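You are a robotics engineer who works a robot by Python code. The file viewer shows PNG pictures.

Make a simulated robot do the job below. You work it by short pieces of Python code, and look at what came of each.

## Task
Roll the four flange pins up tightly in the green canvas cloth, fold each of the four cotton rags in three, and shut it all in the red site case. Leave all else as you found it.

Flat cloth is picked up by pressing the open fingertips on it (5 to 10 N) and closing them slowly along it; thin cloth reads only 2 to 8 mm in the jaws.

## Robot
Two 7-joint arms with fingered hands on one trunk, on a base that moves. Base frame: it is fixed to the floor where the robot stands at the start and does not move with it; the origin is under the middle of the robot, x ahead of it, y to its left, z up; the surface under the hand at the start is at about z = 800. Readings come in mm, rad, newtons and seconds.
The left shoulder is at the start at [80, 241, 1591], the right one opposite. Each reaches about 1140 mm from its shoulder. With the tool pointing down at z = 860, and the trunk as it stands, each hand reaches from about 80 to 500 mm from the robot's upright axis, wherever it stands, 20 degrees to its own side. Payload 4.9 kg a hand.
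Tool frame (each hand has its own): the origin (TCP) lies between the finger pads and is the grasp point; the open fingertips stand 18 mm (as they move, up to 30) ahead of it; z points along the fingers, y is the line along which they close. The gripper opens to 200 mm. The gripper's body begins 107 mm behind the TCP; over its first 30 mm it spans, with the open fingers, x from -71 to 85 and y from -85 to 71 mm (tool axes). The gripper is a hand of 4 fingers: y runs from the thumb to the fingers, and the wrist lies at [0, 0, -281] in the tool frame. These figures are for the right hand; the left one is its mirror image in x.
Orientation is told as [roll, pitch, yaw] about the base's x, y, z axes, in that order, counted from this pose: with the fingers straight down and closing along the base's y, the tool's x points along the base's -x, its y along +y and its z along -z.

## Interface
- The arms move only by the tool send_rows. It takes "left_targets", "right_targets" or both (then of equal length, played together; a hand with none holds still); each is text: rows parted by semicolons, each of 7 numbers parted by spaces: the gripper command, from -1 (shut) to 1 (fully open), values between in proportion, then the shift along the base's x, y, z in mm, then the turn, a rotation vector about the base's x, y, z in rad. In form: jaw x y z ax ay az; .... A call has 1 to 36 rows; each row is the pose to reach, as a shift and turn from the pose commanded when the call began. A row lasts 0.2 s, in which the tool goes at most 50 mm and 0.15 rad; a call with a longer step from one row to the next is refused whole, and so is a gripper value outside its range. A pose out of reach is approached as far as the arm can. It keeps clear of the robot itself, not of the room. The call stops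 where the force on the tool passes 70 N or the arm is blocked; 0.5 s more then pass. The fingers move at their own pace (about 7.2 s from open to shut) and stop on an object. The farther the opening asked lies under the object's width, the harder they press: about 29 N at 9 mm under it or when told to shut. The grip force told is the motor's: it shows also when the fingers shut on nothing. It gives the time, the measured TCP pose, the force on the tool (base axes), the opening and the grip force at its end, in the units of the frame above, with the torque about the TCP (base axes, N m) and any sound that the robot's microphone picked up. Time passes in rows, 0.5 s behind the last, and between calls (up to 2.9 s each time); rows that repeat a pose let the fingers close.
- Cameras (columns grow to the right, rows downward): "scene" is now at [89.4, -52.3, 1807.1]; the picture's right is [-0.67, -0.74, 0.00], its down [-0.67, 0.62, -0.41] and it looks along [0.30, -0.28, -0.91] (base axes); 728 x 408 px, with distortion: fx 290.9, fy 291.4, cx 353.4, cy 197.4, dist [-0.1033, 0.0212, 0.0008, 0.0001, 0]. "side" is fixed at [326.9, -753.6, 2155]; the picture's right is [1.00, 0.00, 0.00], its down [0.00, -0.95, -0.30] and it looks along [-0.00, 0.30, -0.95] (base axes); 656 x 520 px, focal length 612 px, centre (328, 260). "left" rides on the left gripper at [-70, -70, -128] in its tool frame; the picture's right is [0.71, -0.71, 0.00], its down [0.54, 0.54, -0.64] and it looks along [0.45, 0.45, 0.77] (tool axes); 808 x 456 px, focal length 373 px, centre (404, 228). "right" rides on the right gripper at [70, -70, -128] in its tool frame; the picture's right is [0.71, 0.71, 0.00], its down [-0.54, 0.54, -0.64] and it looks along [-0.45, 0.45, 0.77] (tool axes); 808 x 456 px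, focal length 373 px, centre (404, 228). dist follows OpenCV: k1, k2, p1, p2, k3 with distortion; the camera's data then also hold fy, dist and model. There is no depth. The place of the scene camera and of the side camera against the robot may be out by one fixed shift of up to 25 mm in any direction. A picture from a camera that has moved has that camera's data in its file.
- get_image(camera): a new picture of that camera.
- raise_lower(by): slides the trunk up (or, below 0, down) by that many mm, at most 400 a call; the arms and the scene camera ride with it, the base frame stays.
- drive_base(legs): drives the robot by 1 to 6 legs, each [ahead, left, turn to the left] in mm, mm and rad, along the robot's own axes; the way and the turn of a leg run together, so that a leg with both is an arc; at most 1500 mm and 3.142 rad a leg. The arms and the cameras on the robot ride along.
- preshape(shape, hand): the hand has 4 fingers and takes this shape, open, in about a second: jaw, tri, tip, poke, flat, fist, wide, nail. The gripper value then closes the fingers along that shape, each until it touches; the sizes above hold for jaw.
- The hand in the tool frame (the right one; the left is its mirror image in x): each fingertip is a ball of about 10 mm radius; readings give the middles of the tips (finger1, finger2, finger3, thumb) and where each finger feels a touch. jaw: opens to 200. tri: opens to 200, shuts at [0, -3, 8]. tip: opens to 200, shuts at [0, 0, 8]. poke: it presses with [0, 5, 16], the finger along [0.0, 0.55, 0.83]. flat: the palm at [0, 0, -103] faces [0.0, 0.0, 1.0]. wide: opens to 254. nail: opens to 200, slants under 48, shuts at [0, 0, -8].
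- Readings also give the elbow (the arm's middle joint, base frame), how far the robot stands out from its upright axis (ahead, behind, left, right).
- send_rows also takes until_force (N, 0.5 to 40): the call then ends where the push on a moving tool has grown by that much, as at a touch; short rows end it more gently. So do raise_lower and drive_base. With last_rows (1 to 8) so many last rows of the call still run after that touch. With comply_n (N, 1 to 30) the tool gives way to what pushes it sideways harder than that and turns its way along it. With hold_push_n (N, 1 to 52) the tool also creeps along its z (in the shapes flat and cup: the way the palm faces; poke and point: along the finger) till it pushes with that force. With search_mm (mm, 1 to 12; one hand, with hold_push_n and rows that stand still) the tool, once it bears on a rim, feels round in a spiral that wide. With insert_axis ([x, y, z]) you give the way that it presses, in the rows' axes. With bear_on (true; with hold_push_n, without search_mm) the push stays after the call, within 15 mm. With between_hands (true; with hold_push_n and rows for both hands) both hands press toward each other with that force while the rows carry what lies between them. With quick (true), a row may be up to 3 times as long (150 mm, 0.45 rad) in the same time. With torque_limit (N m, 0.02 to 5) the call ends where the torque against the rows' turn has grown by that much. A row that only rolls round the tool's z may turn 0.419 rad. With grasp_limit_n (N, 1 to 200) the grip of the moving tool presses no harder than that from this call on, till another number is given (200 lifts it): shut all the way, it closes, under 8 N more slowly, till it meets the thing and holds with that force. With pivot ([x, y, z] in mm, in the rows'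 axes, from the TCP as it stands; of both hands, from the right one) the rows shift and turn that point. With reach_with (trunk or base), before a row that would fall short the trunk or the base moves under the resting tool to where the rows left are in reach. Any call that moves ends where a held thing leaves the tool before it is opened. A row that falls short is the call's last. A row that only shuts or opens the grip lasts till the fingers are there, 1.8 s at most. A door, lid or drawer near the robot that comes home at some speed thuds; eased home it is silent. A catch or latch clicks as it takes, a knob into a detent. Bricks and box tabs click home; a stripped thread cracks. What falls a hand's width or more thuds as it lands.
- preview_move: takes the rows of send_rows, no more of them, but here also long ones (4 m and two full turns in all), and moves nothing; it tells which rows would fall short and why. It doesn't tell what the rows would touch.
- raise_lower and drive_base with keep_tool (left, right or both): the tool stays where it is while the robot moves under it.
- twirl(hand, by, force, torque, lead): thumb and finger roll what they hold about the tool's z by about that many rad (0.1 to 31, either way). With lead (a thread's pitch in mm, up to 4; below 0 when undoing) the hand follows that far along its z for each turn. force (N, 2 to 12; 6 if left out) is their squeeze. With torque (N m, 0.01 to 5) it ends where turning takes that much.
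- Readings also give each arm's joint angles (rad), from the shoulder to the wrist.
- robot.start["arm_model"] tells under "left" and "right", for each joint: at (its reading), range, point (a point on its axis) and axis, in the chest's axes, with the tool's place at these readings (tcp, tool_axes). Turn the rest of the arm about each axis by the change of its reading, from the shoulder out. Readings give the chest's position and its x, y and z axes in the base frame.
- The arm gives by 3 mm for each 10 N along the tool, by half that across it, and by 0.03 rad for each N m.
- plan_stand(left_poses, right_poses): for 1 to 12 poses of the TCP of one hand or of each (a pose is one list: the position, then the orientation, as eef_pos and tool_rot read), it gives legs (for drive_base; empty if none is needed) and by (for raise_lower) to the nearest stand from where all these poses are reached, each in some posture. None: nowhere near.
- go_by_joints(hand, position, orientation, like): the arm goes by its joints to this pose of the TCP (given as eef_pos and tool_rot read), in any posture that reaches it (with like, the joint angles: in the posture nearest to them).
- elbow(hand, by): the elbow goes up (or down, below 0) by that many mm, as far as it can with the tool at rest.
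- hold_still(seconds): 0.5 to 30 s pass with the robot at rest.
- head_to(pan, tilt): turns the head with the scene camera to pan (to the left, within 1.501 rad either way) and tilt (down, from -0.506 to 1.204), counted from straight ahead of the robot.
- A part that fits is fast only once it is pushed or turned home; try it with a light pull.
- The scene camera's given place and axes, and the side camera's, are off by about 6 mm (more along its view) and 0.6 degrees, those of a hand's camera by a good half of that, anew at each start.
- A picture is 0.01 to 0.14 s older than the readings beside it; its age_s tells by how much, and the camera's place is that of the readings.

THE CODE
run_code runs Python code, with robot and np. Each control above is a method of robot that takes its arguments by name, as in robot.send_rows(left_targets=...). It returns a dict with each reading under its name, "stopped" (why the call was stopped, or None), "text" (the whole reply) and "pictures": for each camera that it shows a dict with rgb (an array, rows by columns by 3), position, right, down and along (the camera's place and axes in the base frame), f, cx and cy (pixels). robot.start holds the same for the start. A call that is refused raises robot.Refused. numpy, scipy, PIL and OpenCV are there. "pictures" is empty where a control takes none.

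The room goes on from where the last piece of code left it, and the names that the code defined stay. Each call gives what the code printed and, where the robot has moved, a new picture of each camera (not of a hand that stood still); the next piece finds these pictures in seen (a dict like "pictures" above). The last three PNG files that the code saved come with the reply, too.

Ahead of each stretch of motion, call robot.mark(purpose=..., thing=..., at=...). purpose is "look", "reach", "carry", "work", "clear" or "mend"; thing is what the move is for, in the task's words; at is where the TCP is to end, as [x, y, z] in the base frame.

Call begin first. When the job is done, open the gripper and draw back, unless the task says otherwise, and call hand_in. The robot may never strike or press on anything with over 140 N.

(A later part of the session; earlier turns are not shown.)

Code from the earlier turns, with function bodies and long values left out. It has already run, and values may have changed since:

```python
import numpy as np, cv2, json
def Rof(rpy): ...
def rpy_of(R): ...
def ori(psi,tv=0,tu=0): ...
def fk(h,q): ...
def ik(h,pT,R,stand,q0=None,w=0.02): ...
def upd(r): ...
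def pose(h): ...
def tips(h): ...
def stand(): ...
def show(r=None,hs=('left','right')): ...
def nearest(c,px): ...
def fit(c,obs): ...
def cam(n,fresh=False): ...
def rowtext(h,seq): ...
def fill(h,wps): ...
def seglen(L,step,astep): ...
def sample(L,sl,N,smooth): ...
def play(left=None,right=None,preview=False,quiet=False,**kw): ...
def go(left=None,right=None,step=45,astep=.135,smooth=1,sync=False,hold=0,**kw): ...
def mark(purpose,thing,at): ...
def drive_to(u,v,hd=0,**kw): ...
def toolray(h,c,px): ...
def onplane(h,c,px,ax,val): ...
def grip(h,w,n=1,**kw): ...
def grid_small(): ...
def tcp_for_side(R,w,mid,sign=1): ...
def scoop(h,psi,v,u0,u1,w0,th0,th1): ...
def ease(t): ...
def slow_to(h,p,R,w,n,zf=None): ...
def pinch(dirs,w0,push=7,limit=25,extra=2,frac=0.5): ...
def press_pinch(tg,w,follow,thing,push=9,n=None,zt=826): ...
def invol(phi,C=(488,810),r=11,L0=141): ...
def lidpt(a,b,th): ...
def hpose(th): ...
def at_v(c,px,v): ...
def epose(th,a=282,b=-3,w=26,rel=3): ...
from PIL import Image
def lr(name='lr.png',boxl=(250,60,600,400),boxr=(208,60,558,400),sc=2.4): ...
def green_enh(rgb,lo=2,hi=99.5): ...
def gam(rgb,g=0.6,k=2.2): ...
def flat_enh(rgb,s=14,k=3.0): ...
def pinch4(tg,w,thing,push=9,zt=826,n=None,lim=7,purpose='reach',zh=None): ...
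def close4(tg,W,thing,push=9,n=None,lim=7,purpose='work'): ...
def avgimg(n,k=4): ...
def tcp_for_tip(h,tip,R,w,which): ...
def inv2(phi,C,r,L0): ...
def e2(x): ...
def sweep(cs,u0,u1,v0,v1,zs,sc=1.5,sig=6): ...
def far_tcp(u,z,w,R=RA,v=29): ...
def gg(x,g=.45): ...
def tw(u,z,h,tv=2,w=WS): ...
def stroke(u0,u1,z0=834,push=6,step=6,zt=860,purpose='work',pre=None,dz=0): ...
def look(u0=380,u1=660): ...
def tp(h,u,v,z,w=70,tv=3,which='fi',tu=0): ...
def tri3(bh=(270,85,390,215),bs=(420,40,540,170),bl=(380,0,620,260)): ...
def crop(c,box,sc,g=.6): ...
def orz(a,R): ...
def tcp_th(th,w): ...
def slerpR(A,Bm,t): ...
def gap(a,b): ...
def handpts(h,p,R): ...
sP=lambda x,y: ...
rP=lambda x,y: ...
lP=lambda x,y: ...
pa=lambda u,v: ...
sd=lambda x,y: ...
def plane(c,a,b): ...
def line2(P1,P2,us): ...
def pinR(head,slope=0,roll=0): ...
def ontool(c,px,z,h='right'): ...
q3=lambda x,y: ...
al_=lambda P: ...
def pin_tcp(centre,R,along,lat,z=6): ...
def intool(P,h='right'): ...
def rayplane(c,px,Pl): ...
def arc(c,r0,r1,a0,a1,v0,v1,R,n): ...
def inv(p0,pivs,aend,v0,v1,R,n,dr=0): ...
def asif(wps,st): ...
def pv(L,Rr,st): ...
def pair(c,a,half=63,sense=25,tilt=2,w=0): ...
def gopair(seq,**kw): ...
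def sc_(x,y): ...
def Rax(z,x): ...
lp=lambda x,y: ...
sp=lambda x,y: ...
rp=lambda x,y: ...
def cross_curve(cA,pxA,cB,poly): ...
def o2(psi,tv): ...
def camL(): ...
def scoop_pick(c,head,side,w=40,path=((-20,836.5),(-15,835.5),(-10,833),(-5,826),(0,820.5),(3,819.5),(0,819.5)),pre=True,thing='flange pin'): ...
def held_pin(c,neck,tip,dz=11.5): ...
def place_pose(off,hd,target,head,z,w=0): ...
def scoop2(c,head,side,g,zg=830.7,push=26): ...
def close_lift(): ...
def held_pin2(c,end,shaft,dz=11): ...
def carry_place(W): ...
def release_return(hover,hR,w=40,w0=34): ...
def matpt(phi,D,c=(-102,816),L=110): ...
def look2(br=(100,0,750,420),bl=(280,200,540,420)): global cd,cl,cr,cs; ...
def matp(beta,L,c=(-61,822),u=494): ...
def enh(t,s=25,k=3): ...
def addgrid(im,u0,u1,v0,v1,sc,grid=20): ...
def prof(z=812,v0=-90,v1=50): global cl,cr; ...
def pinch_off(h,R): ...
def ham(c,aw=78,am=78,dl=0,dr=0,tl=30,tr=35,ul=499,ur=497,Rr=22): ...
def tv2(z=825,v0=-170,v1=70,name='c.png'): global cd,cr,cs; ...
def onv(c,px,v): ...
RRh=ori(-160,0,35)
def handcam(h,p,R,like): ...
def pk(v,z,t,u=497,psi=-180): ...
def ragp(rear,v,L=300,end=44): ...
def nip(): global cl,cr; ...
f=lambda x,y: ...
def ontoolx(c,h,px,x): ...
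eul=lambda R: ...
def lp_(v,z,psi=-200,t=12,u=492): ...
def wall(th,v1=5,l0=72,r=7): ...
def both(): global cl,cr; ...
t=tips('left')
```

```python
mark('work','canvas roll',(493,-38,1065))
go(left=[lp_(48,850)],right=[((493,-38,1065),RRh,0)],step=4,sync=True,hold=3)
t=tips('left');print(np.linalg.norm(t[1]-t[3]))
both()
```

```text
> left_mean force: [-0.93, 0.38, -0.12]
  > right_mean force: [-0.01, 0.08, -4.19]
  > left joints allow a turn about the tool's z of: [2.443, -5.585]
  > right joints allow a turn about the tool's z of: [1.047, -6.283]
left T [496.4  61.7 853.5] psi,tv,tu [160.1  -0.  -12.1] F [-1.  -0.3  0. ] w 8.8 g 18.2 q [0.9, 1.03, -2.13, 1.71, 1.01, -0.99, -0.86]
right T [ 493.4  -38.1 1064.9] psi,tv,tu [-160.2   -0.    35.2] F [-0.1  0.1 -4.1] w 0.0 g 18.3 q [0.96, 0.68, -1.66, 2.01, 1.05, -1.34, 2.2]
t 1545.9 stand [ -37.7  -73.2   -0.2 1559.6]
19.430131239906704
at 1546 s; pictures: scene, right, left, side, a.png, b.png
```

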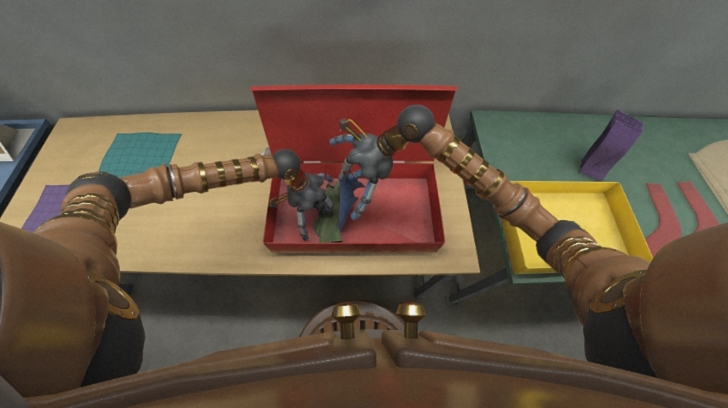

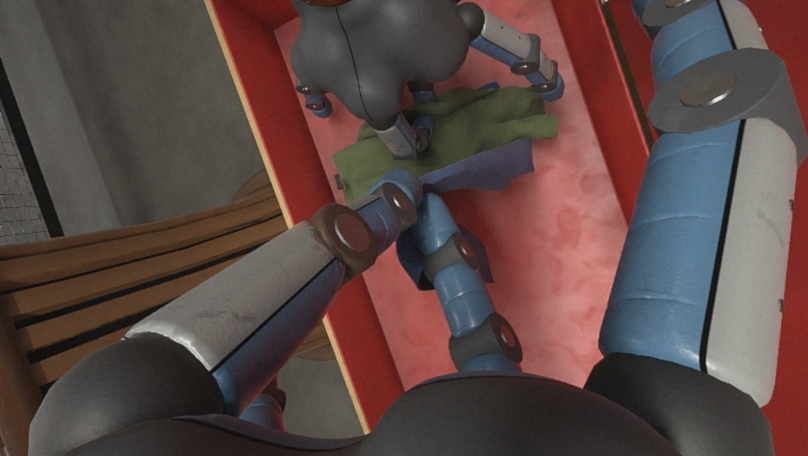

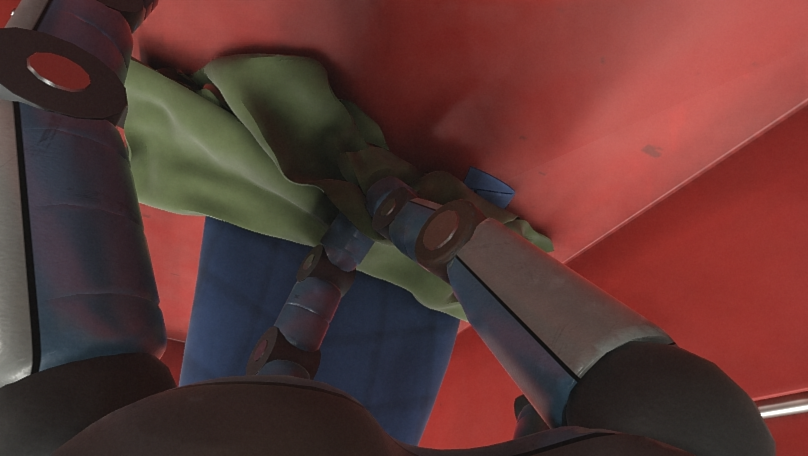

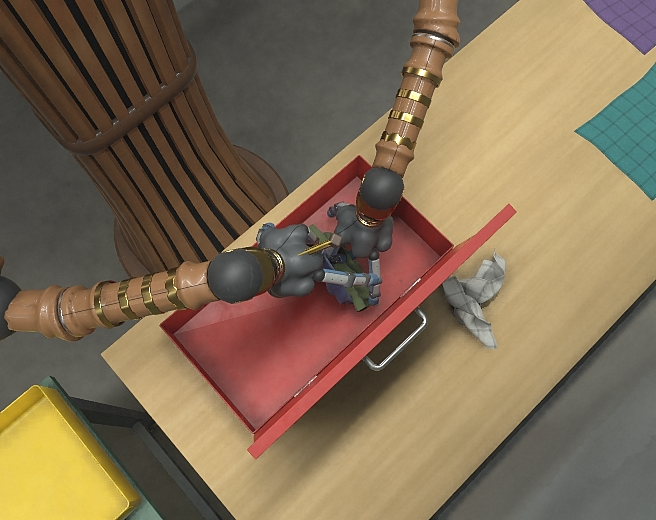

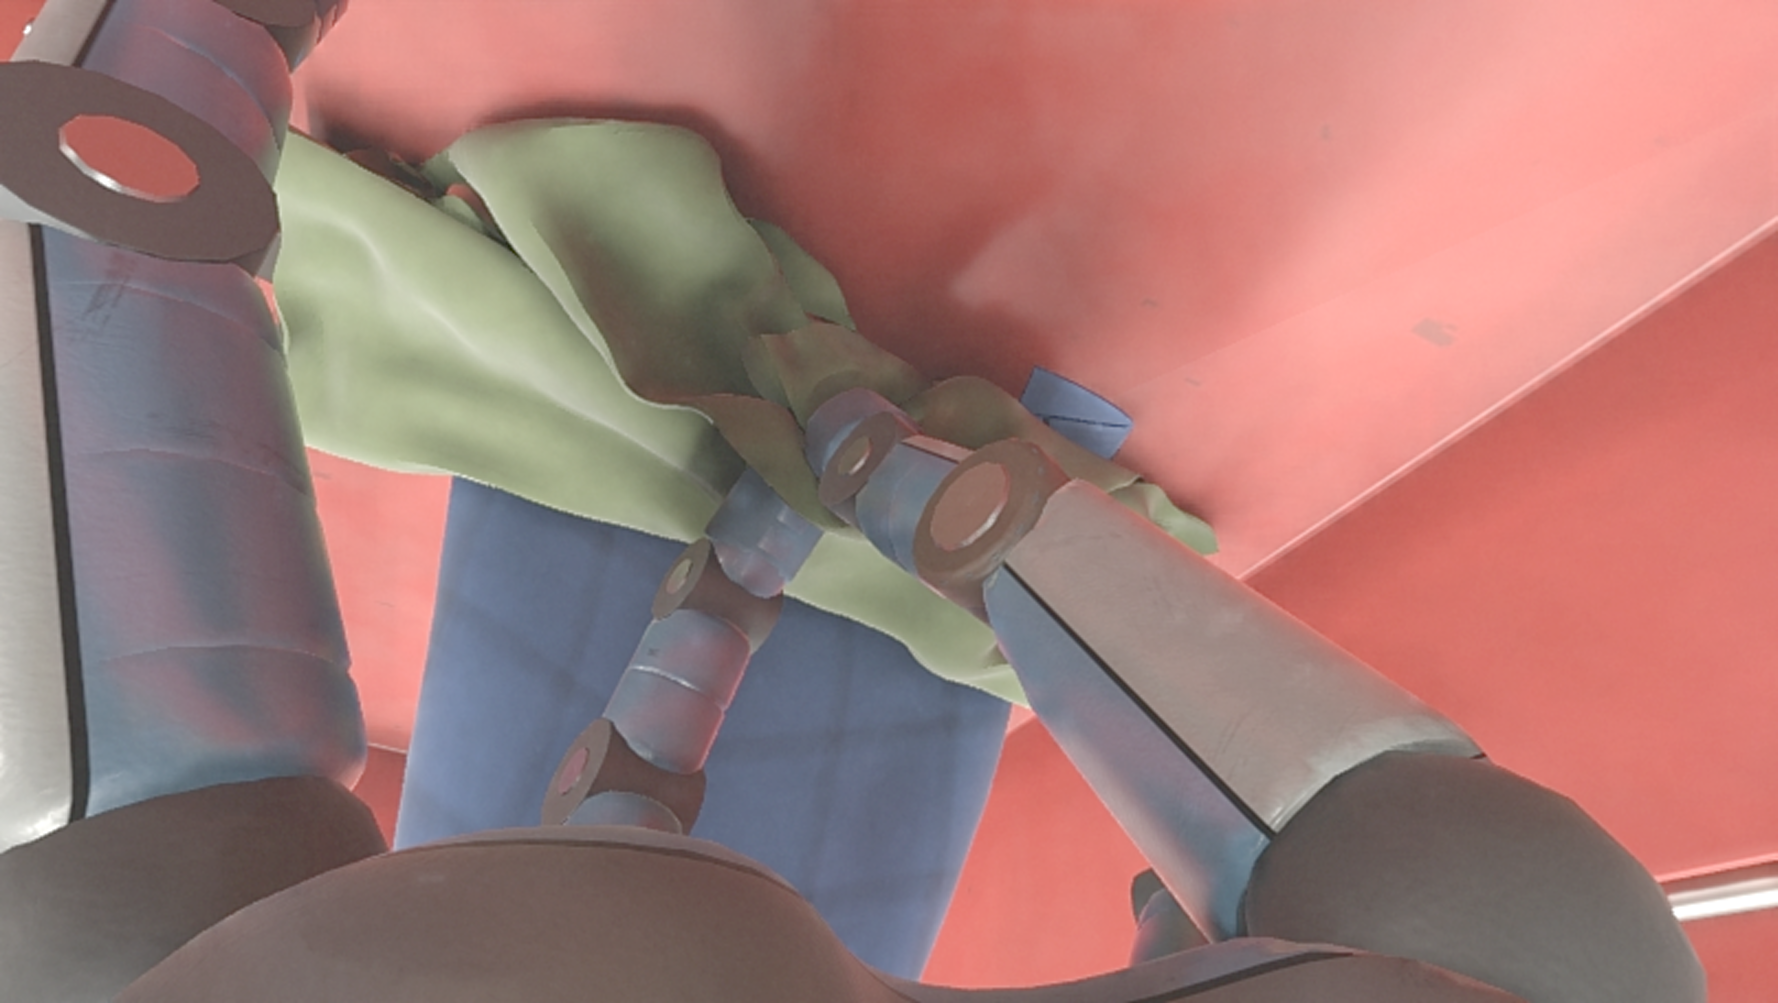

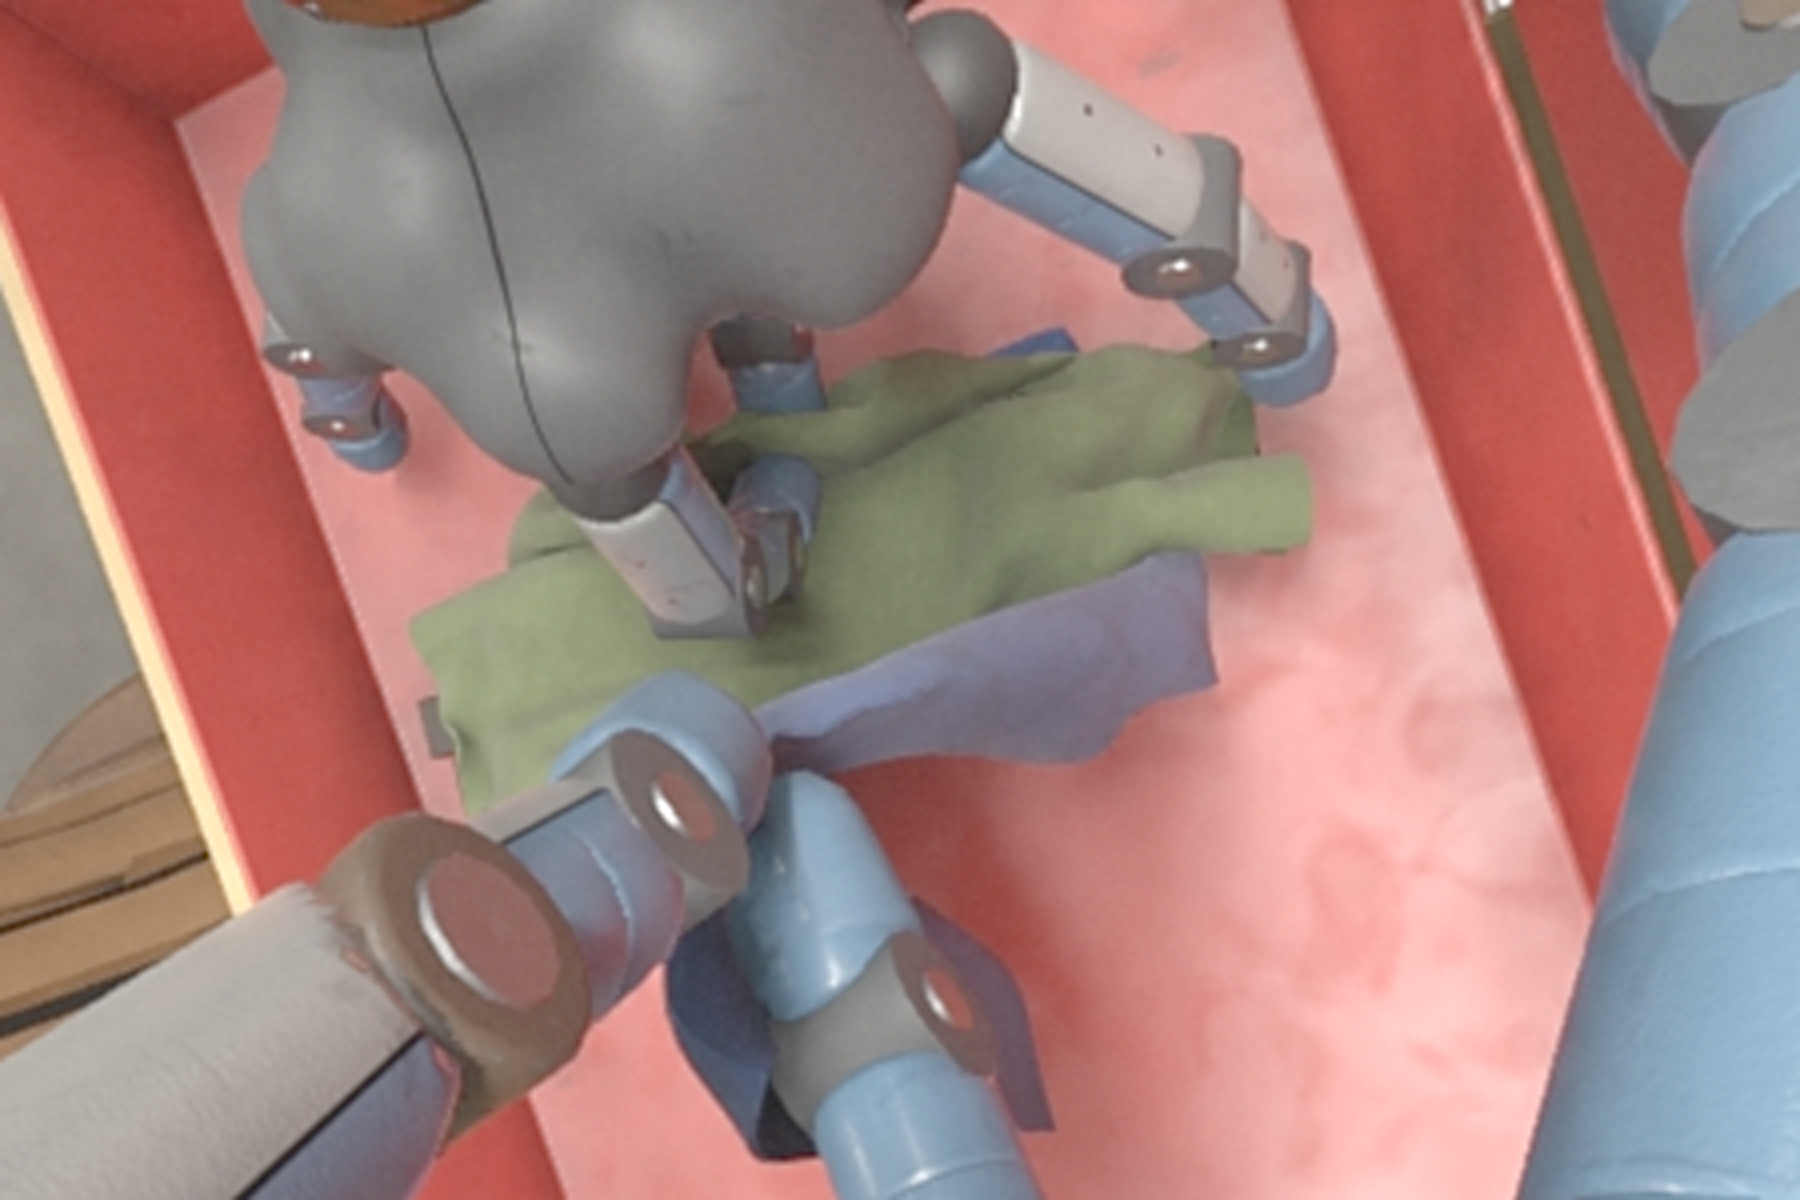

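```python
mark('mend','canvas roll',lp_(2,890)[0])
go(left=[lp_(30,867),lp_(15,879),lp_(2,890)],right=[((493,-66,1038),RRh,0),((493,-92,1017),RRh,0),((493,-115,1000),RRh,0)],step=7,sync=True,hold=3)
t=tips('left');print(np.linalg.norm(t[1]-t[3]))
both()
```

```text
> left_mean force: [-0.89, 2.05, -2.12]
  > right_mean force: [0.32, 1.17, -1.52]
  > left joints allow a turn about the tool's z of: [2.618, -4.538]
  > right joints allow a turn about the tool's z of: [1.396, -5.236]
left T [496.6  15.5 893.3] psi,tv,tu [159.8   0.2 -11.5] F [-2.1  0.7 -2.1] w 8.8 g 17.9 q [0.83, 1.04, -2.07, 1.78, 1.0, -1.08, -0.76]
right T [ 493.5 -115.1 1001.3] psi,tv,tu [-160.1    0.    34.9] F [-0.5  1.  -1.6] w 0.0 g 18.4 q [1.18, 0.69, -1.81, 1.94, 1.1, -1.27, 1.99]
t 1550.6 stand [ -37.7  -73.2   -0.2 1560.1]
19.430131239906714
at 1551 s; pictures: scene, right, left, side, a.png, b.png
```

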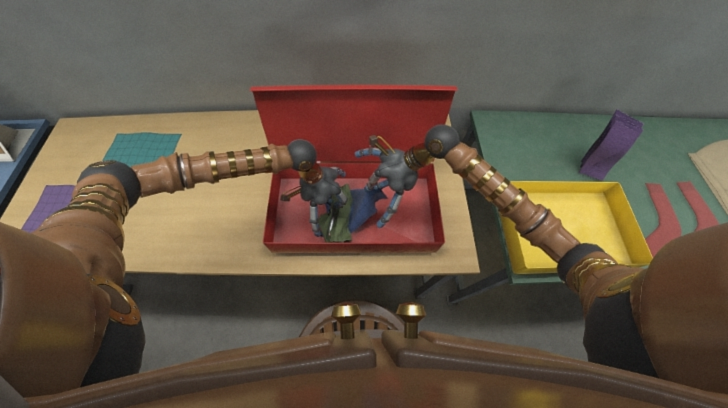

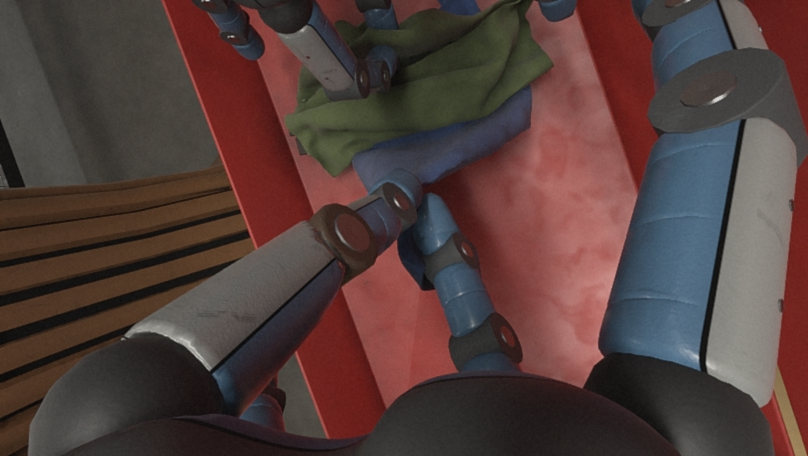

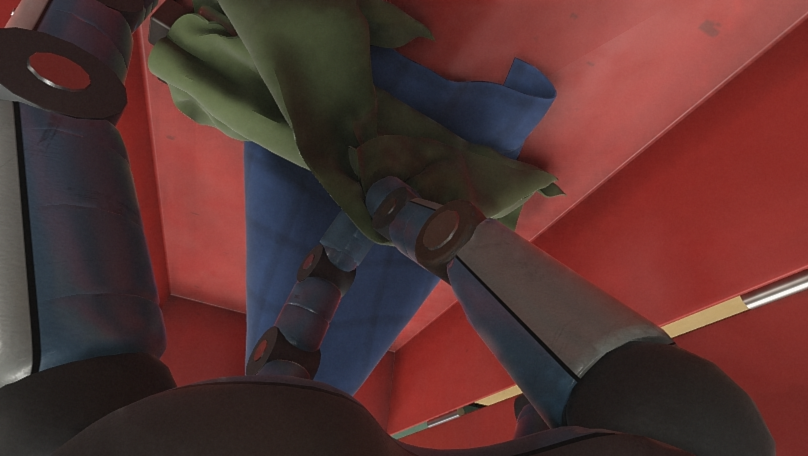

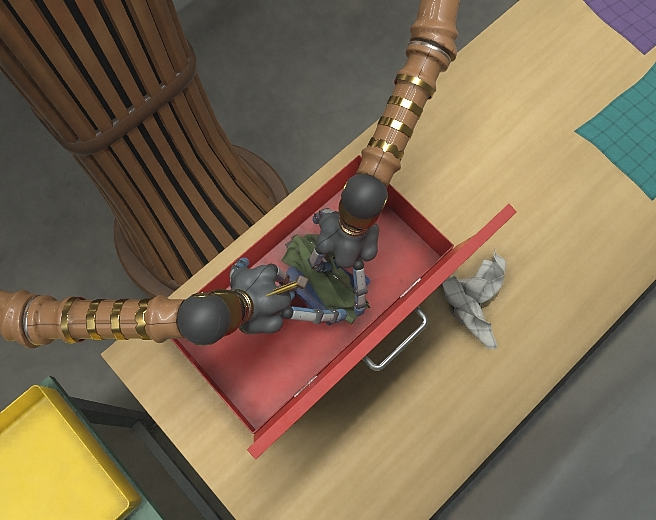

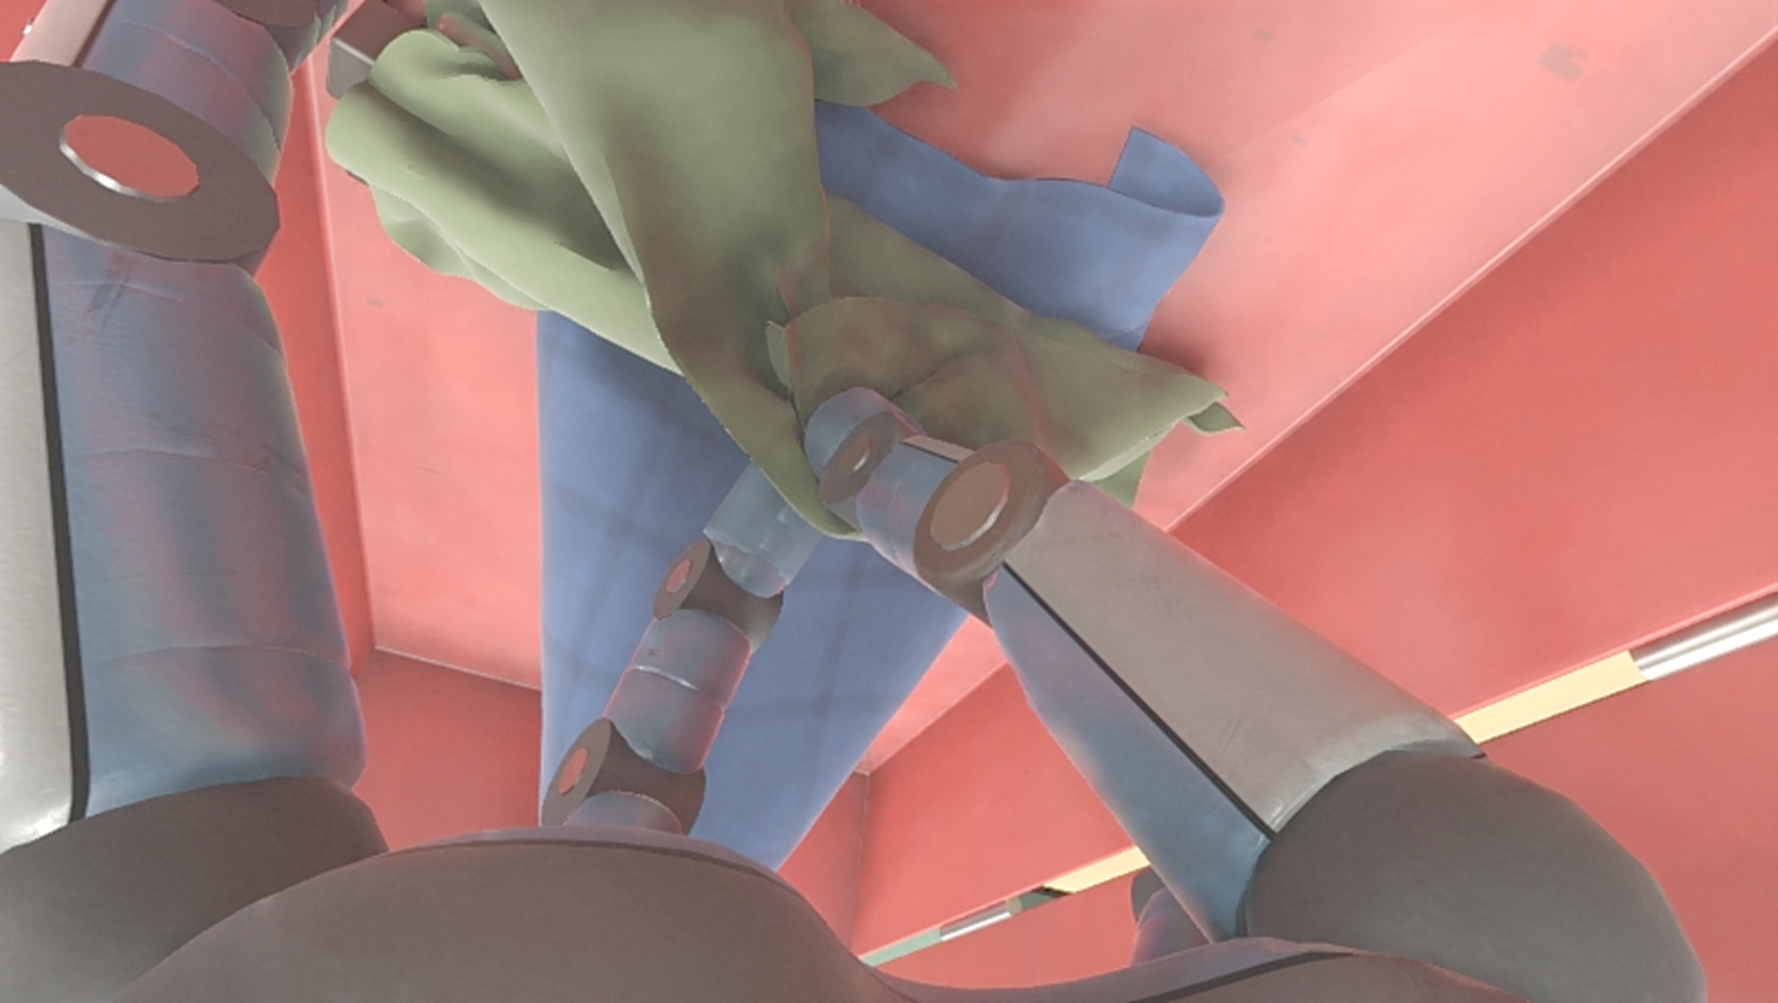

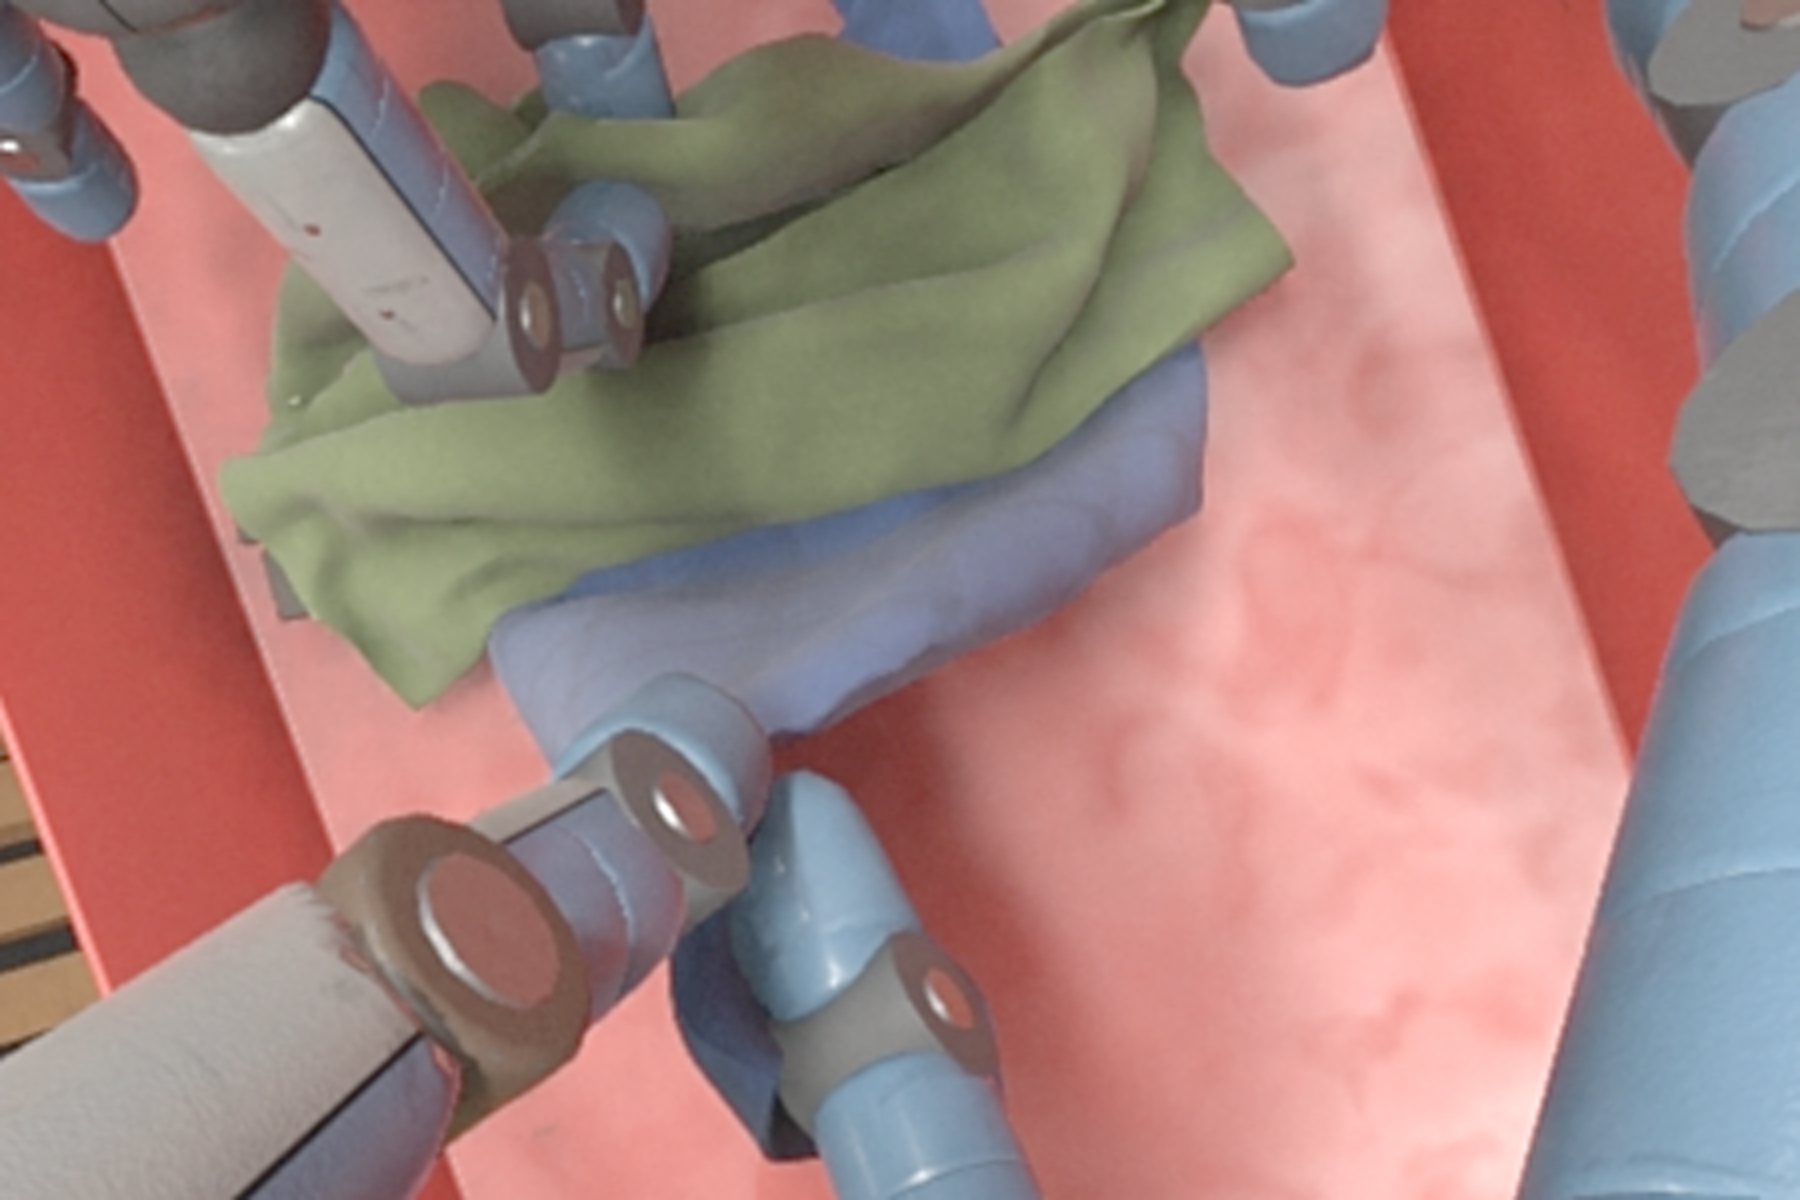

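```python
mark('work','canvas tail',lp_(-52,850,t=22)[0])
go(left=[lp_(-14,885,t=15),lp_(-30,875,t=18),lp_(-43,862,t=20),lp_(-52,850,t=22)],right=[((493,-130,998),RRh,0),((493,-145,992),RRh,0),((493,-156,987),RRh,0),((493,-165,982),RRh,0)],step=7,sync=True,hold=3)
t=tips('left');print(np.linalg.norm(t[1]-t[3]))
both()
```

```text
> left_mean force: [0.37, 2.44, 0.51]
  > right_mean force: [0.93, 0.35, -1.52]
  > left joints allow a turn about the tool's z of: [2.618, -4.538]
  > right joints allow a turn about the tool's z of: [1.396, -5.061]
left T [497.1 -38.  852. ] psi,tv,tu [160.2  -0.2 -21.9] F [-1.5  1.9  0.5] w 8.8 g 18.1 q [0.83, 0.92, -2.06, 1.65, 1.04, -0.9, -0.9]
right T [ 492.4 -165.6  981.2] psi,tv,tu [-159.8    0.2   35. ] F [ 0.2  0.8 -1.8] w 0.0 g 17.9 q [1.29, 0.72, -1.86, 1.9, 1.16, -1.25, 1.87]
t 1553.8 stand [ -37.7  -73.2   -0.2 1560.7]
19.43013123990671
at 1554 s; pictures: scene, right, left, side, a.png, b.png
```

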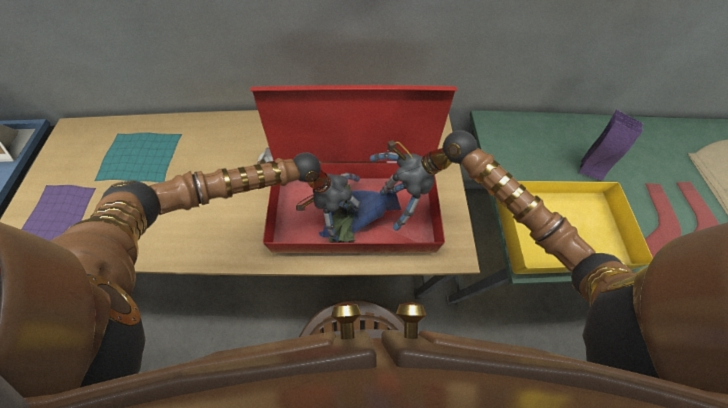

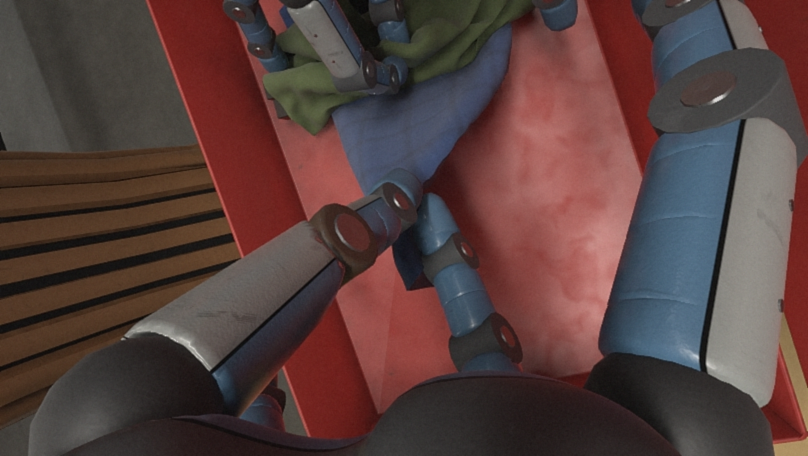

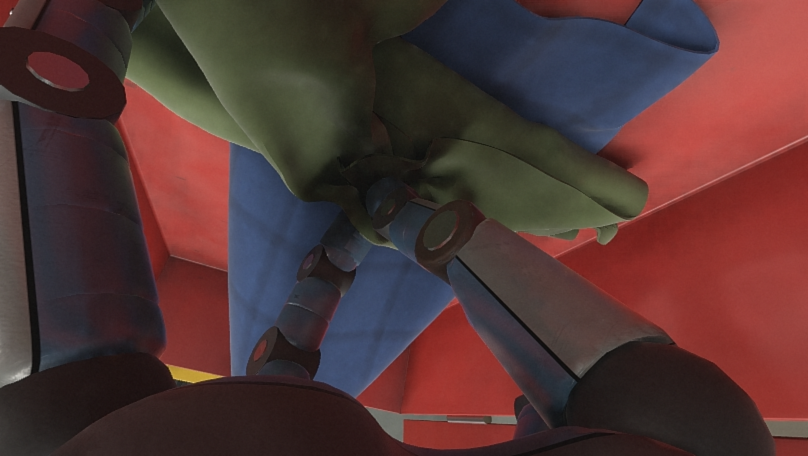

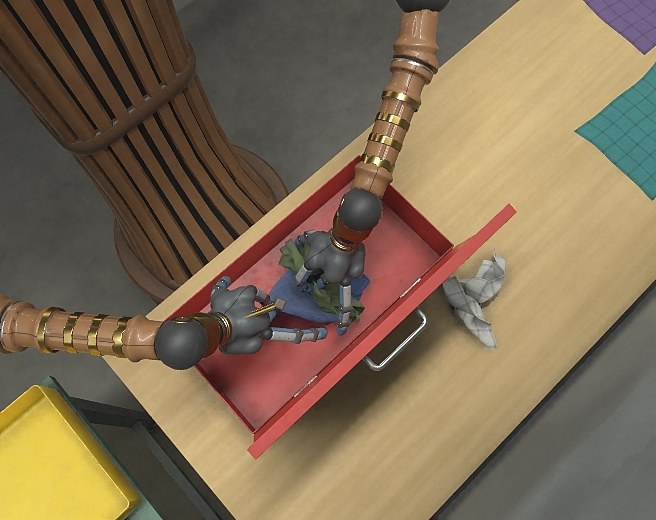

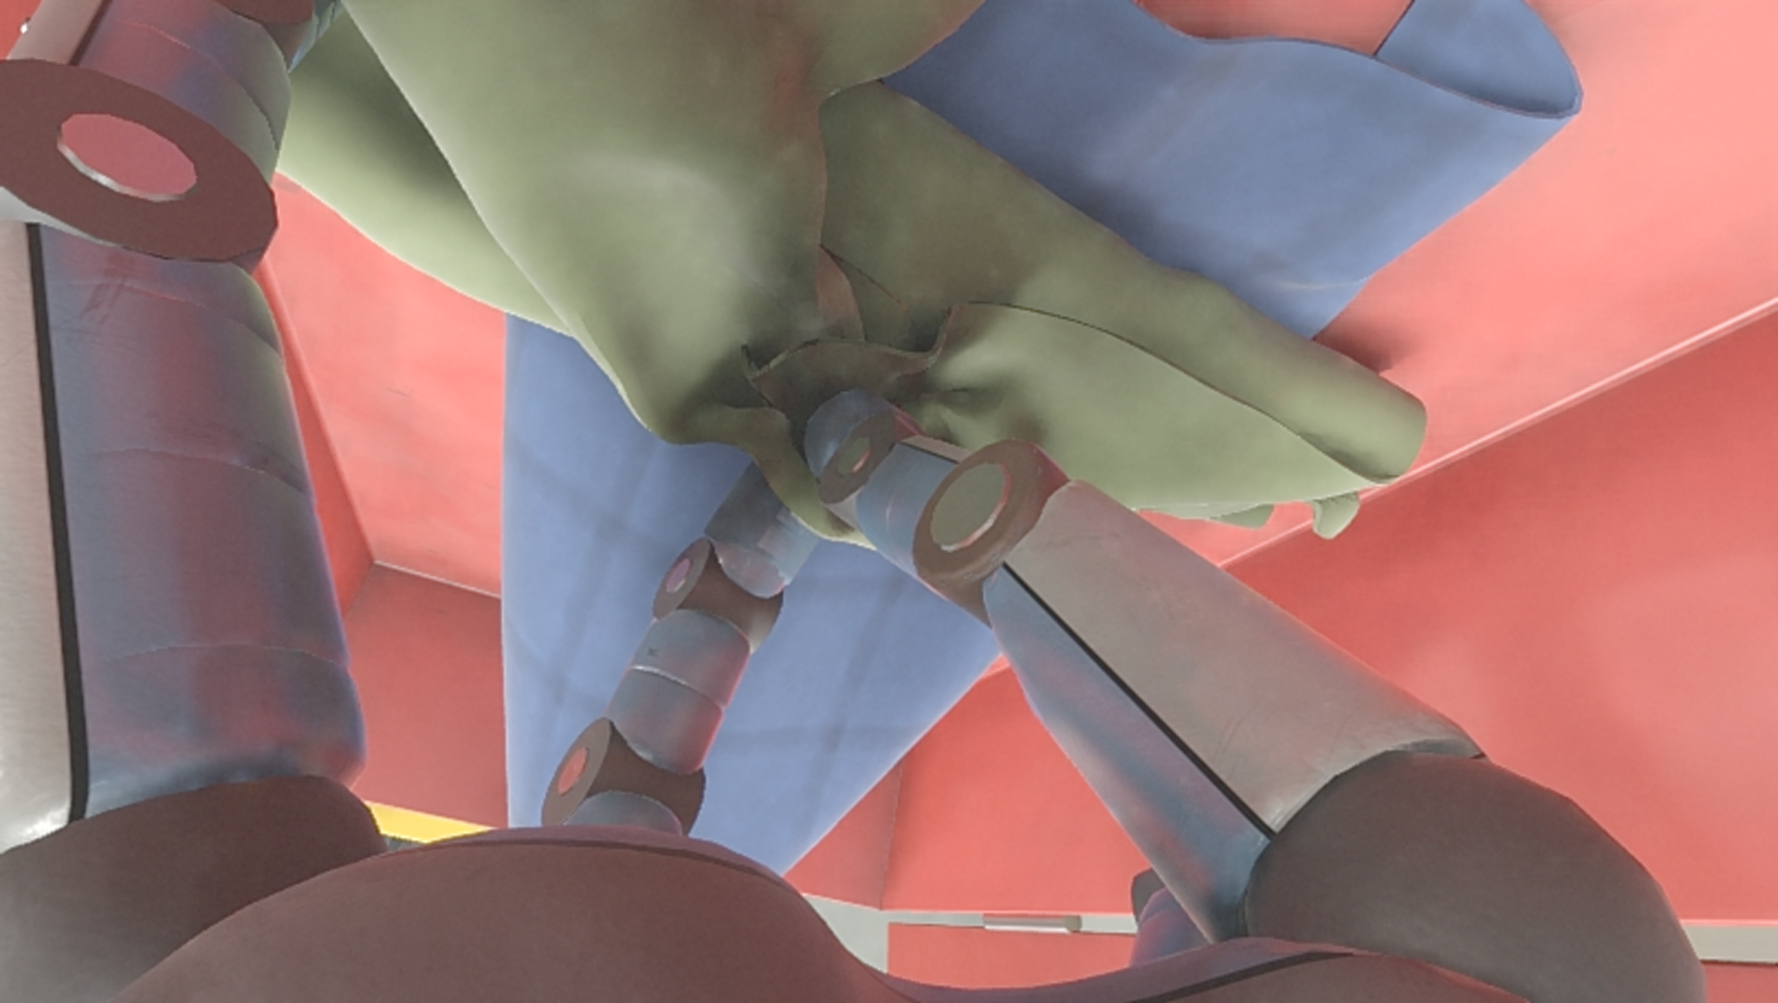

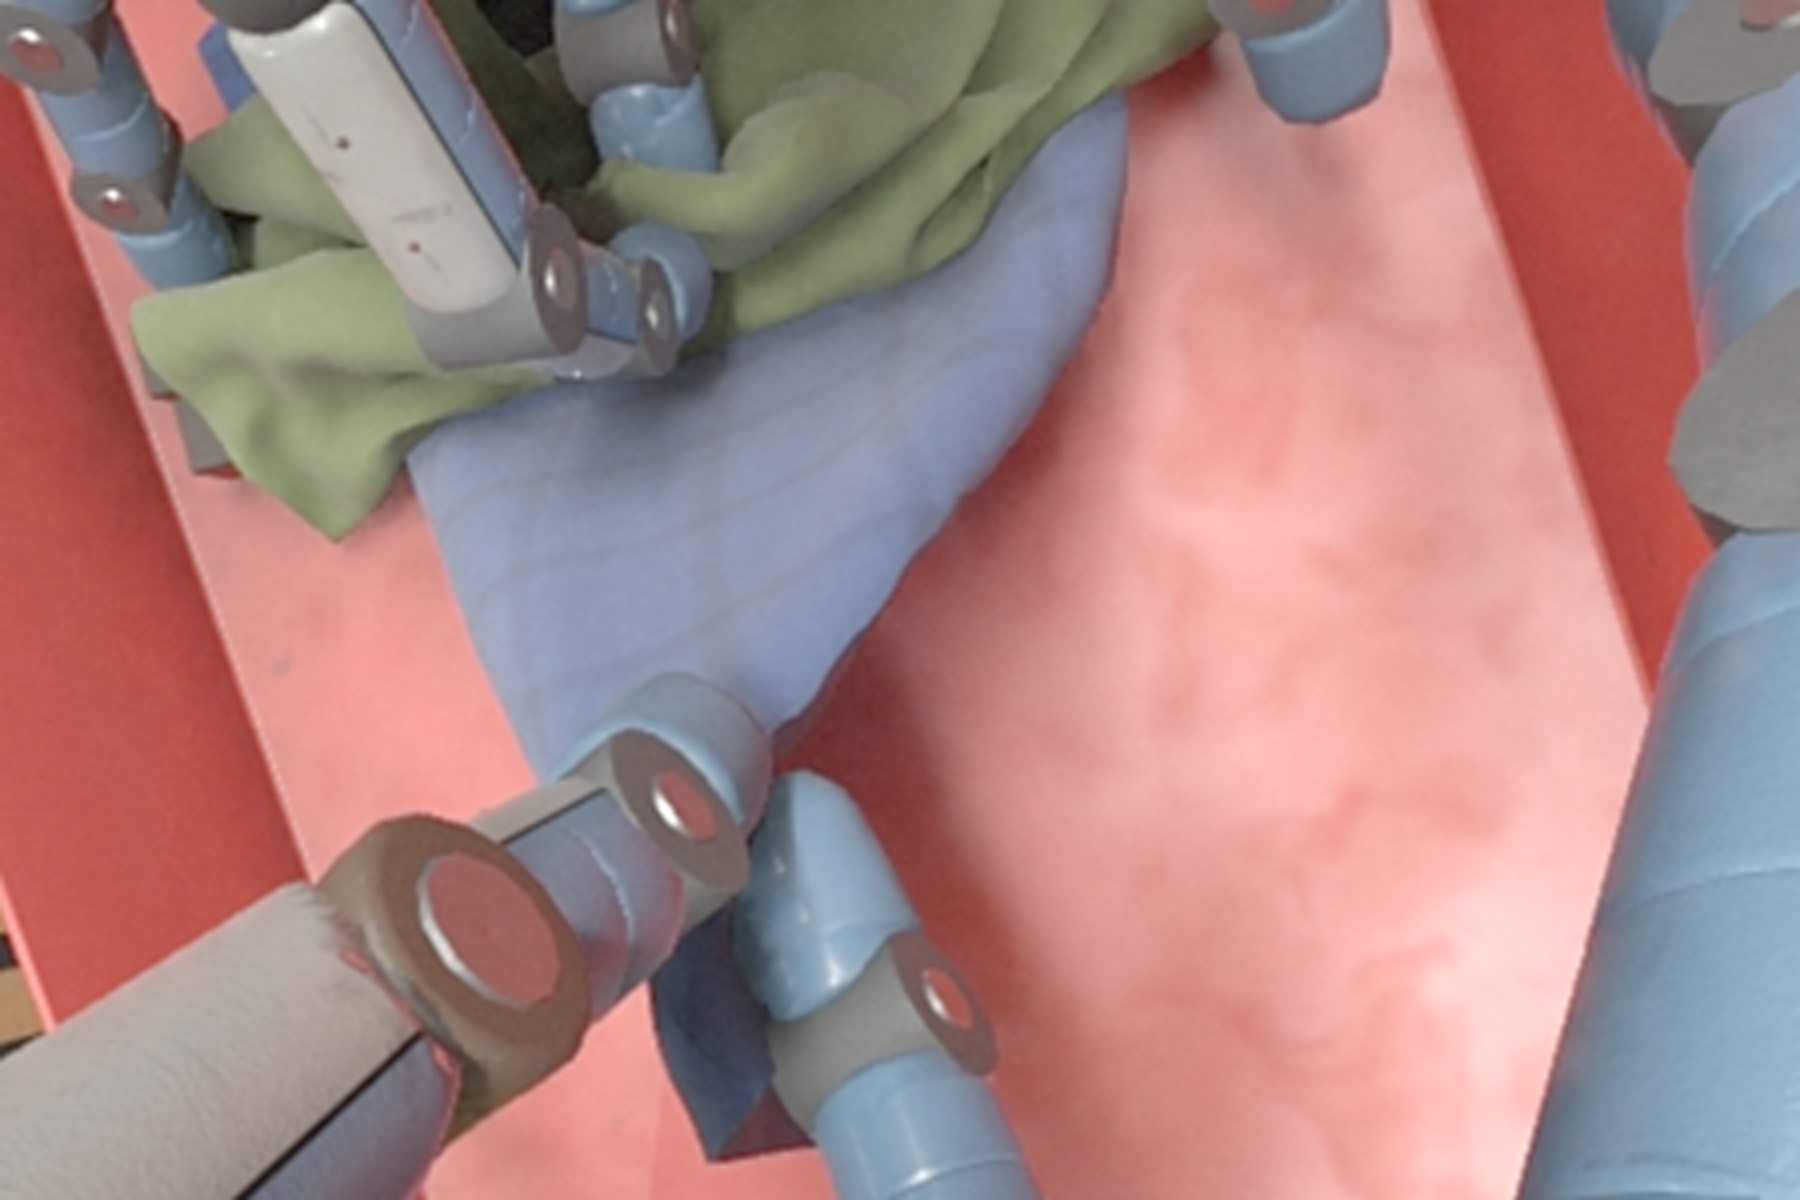

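```python
mark('clear','canvas tail',(490,330,1010))
Rz=ori(-210,0,-18)
play(left=[(np.array([495,-40,853.]),ori(-205,0,-20),14),(np.array([494,-42,854.]),Rz,22),(np.array([494,-46,856.]),Rz,26),(np.array([494,-50,860.]),Rz,26),(np.array([494,-54,868.]),Rz,26),(np.array([494,-56,880.]),Rz,26),(np.array([494,-54,896.]),Rz,26)],quiet=True)
go(left=[((494,-20,935),Rz,26),((492,100,985),ori(-215,0,-10),26),((485,330,1010),ori(-225),26)],right=[((493,-150,990),RRh,0),((493,-120,1000),RRh,0),((493,-80,1012),RRh,0)],step=35,sync=True)
tv2(830,-100,130)
cl=camL();Image.fromarray(crop(cl,(250,200,560,400),5)).save('a.png')
```

```text
> left joints allow a turn about the tool's z of: [1.571, -5.236]
  > right joints allow a turn about the tool's z of: [1.222, -6.283]
left T [ 484.6  330.2 1010.2] psi,tv,tu [135.   -0.1   0.1] F [-1.6  0.3  0. ] w 26.2 g 0.0 q [1.22, 1.5, -2.17, 1.98, 1.23, -1.06, -1.48]
right T [ 493.4  -78.8 1012.5] psi,tv,tu [-160.2   -0.    34.9] F [ 0.8 -1.2 -3. ] w 0.0 g 17.6 q [1.09, 0.67, -1.77, 1.94, 1.06, -1.28, 2.06]
t 1560.7 stand [ -37.7  -73.2   -0.2 1560.2]
[ 536.  -79. 1169.]
at 1561 s; pictures: scene, right, left, side, c.png, a.png
```

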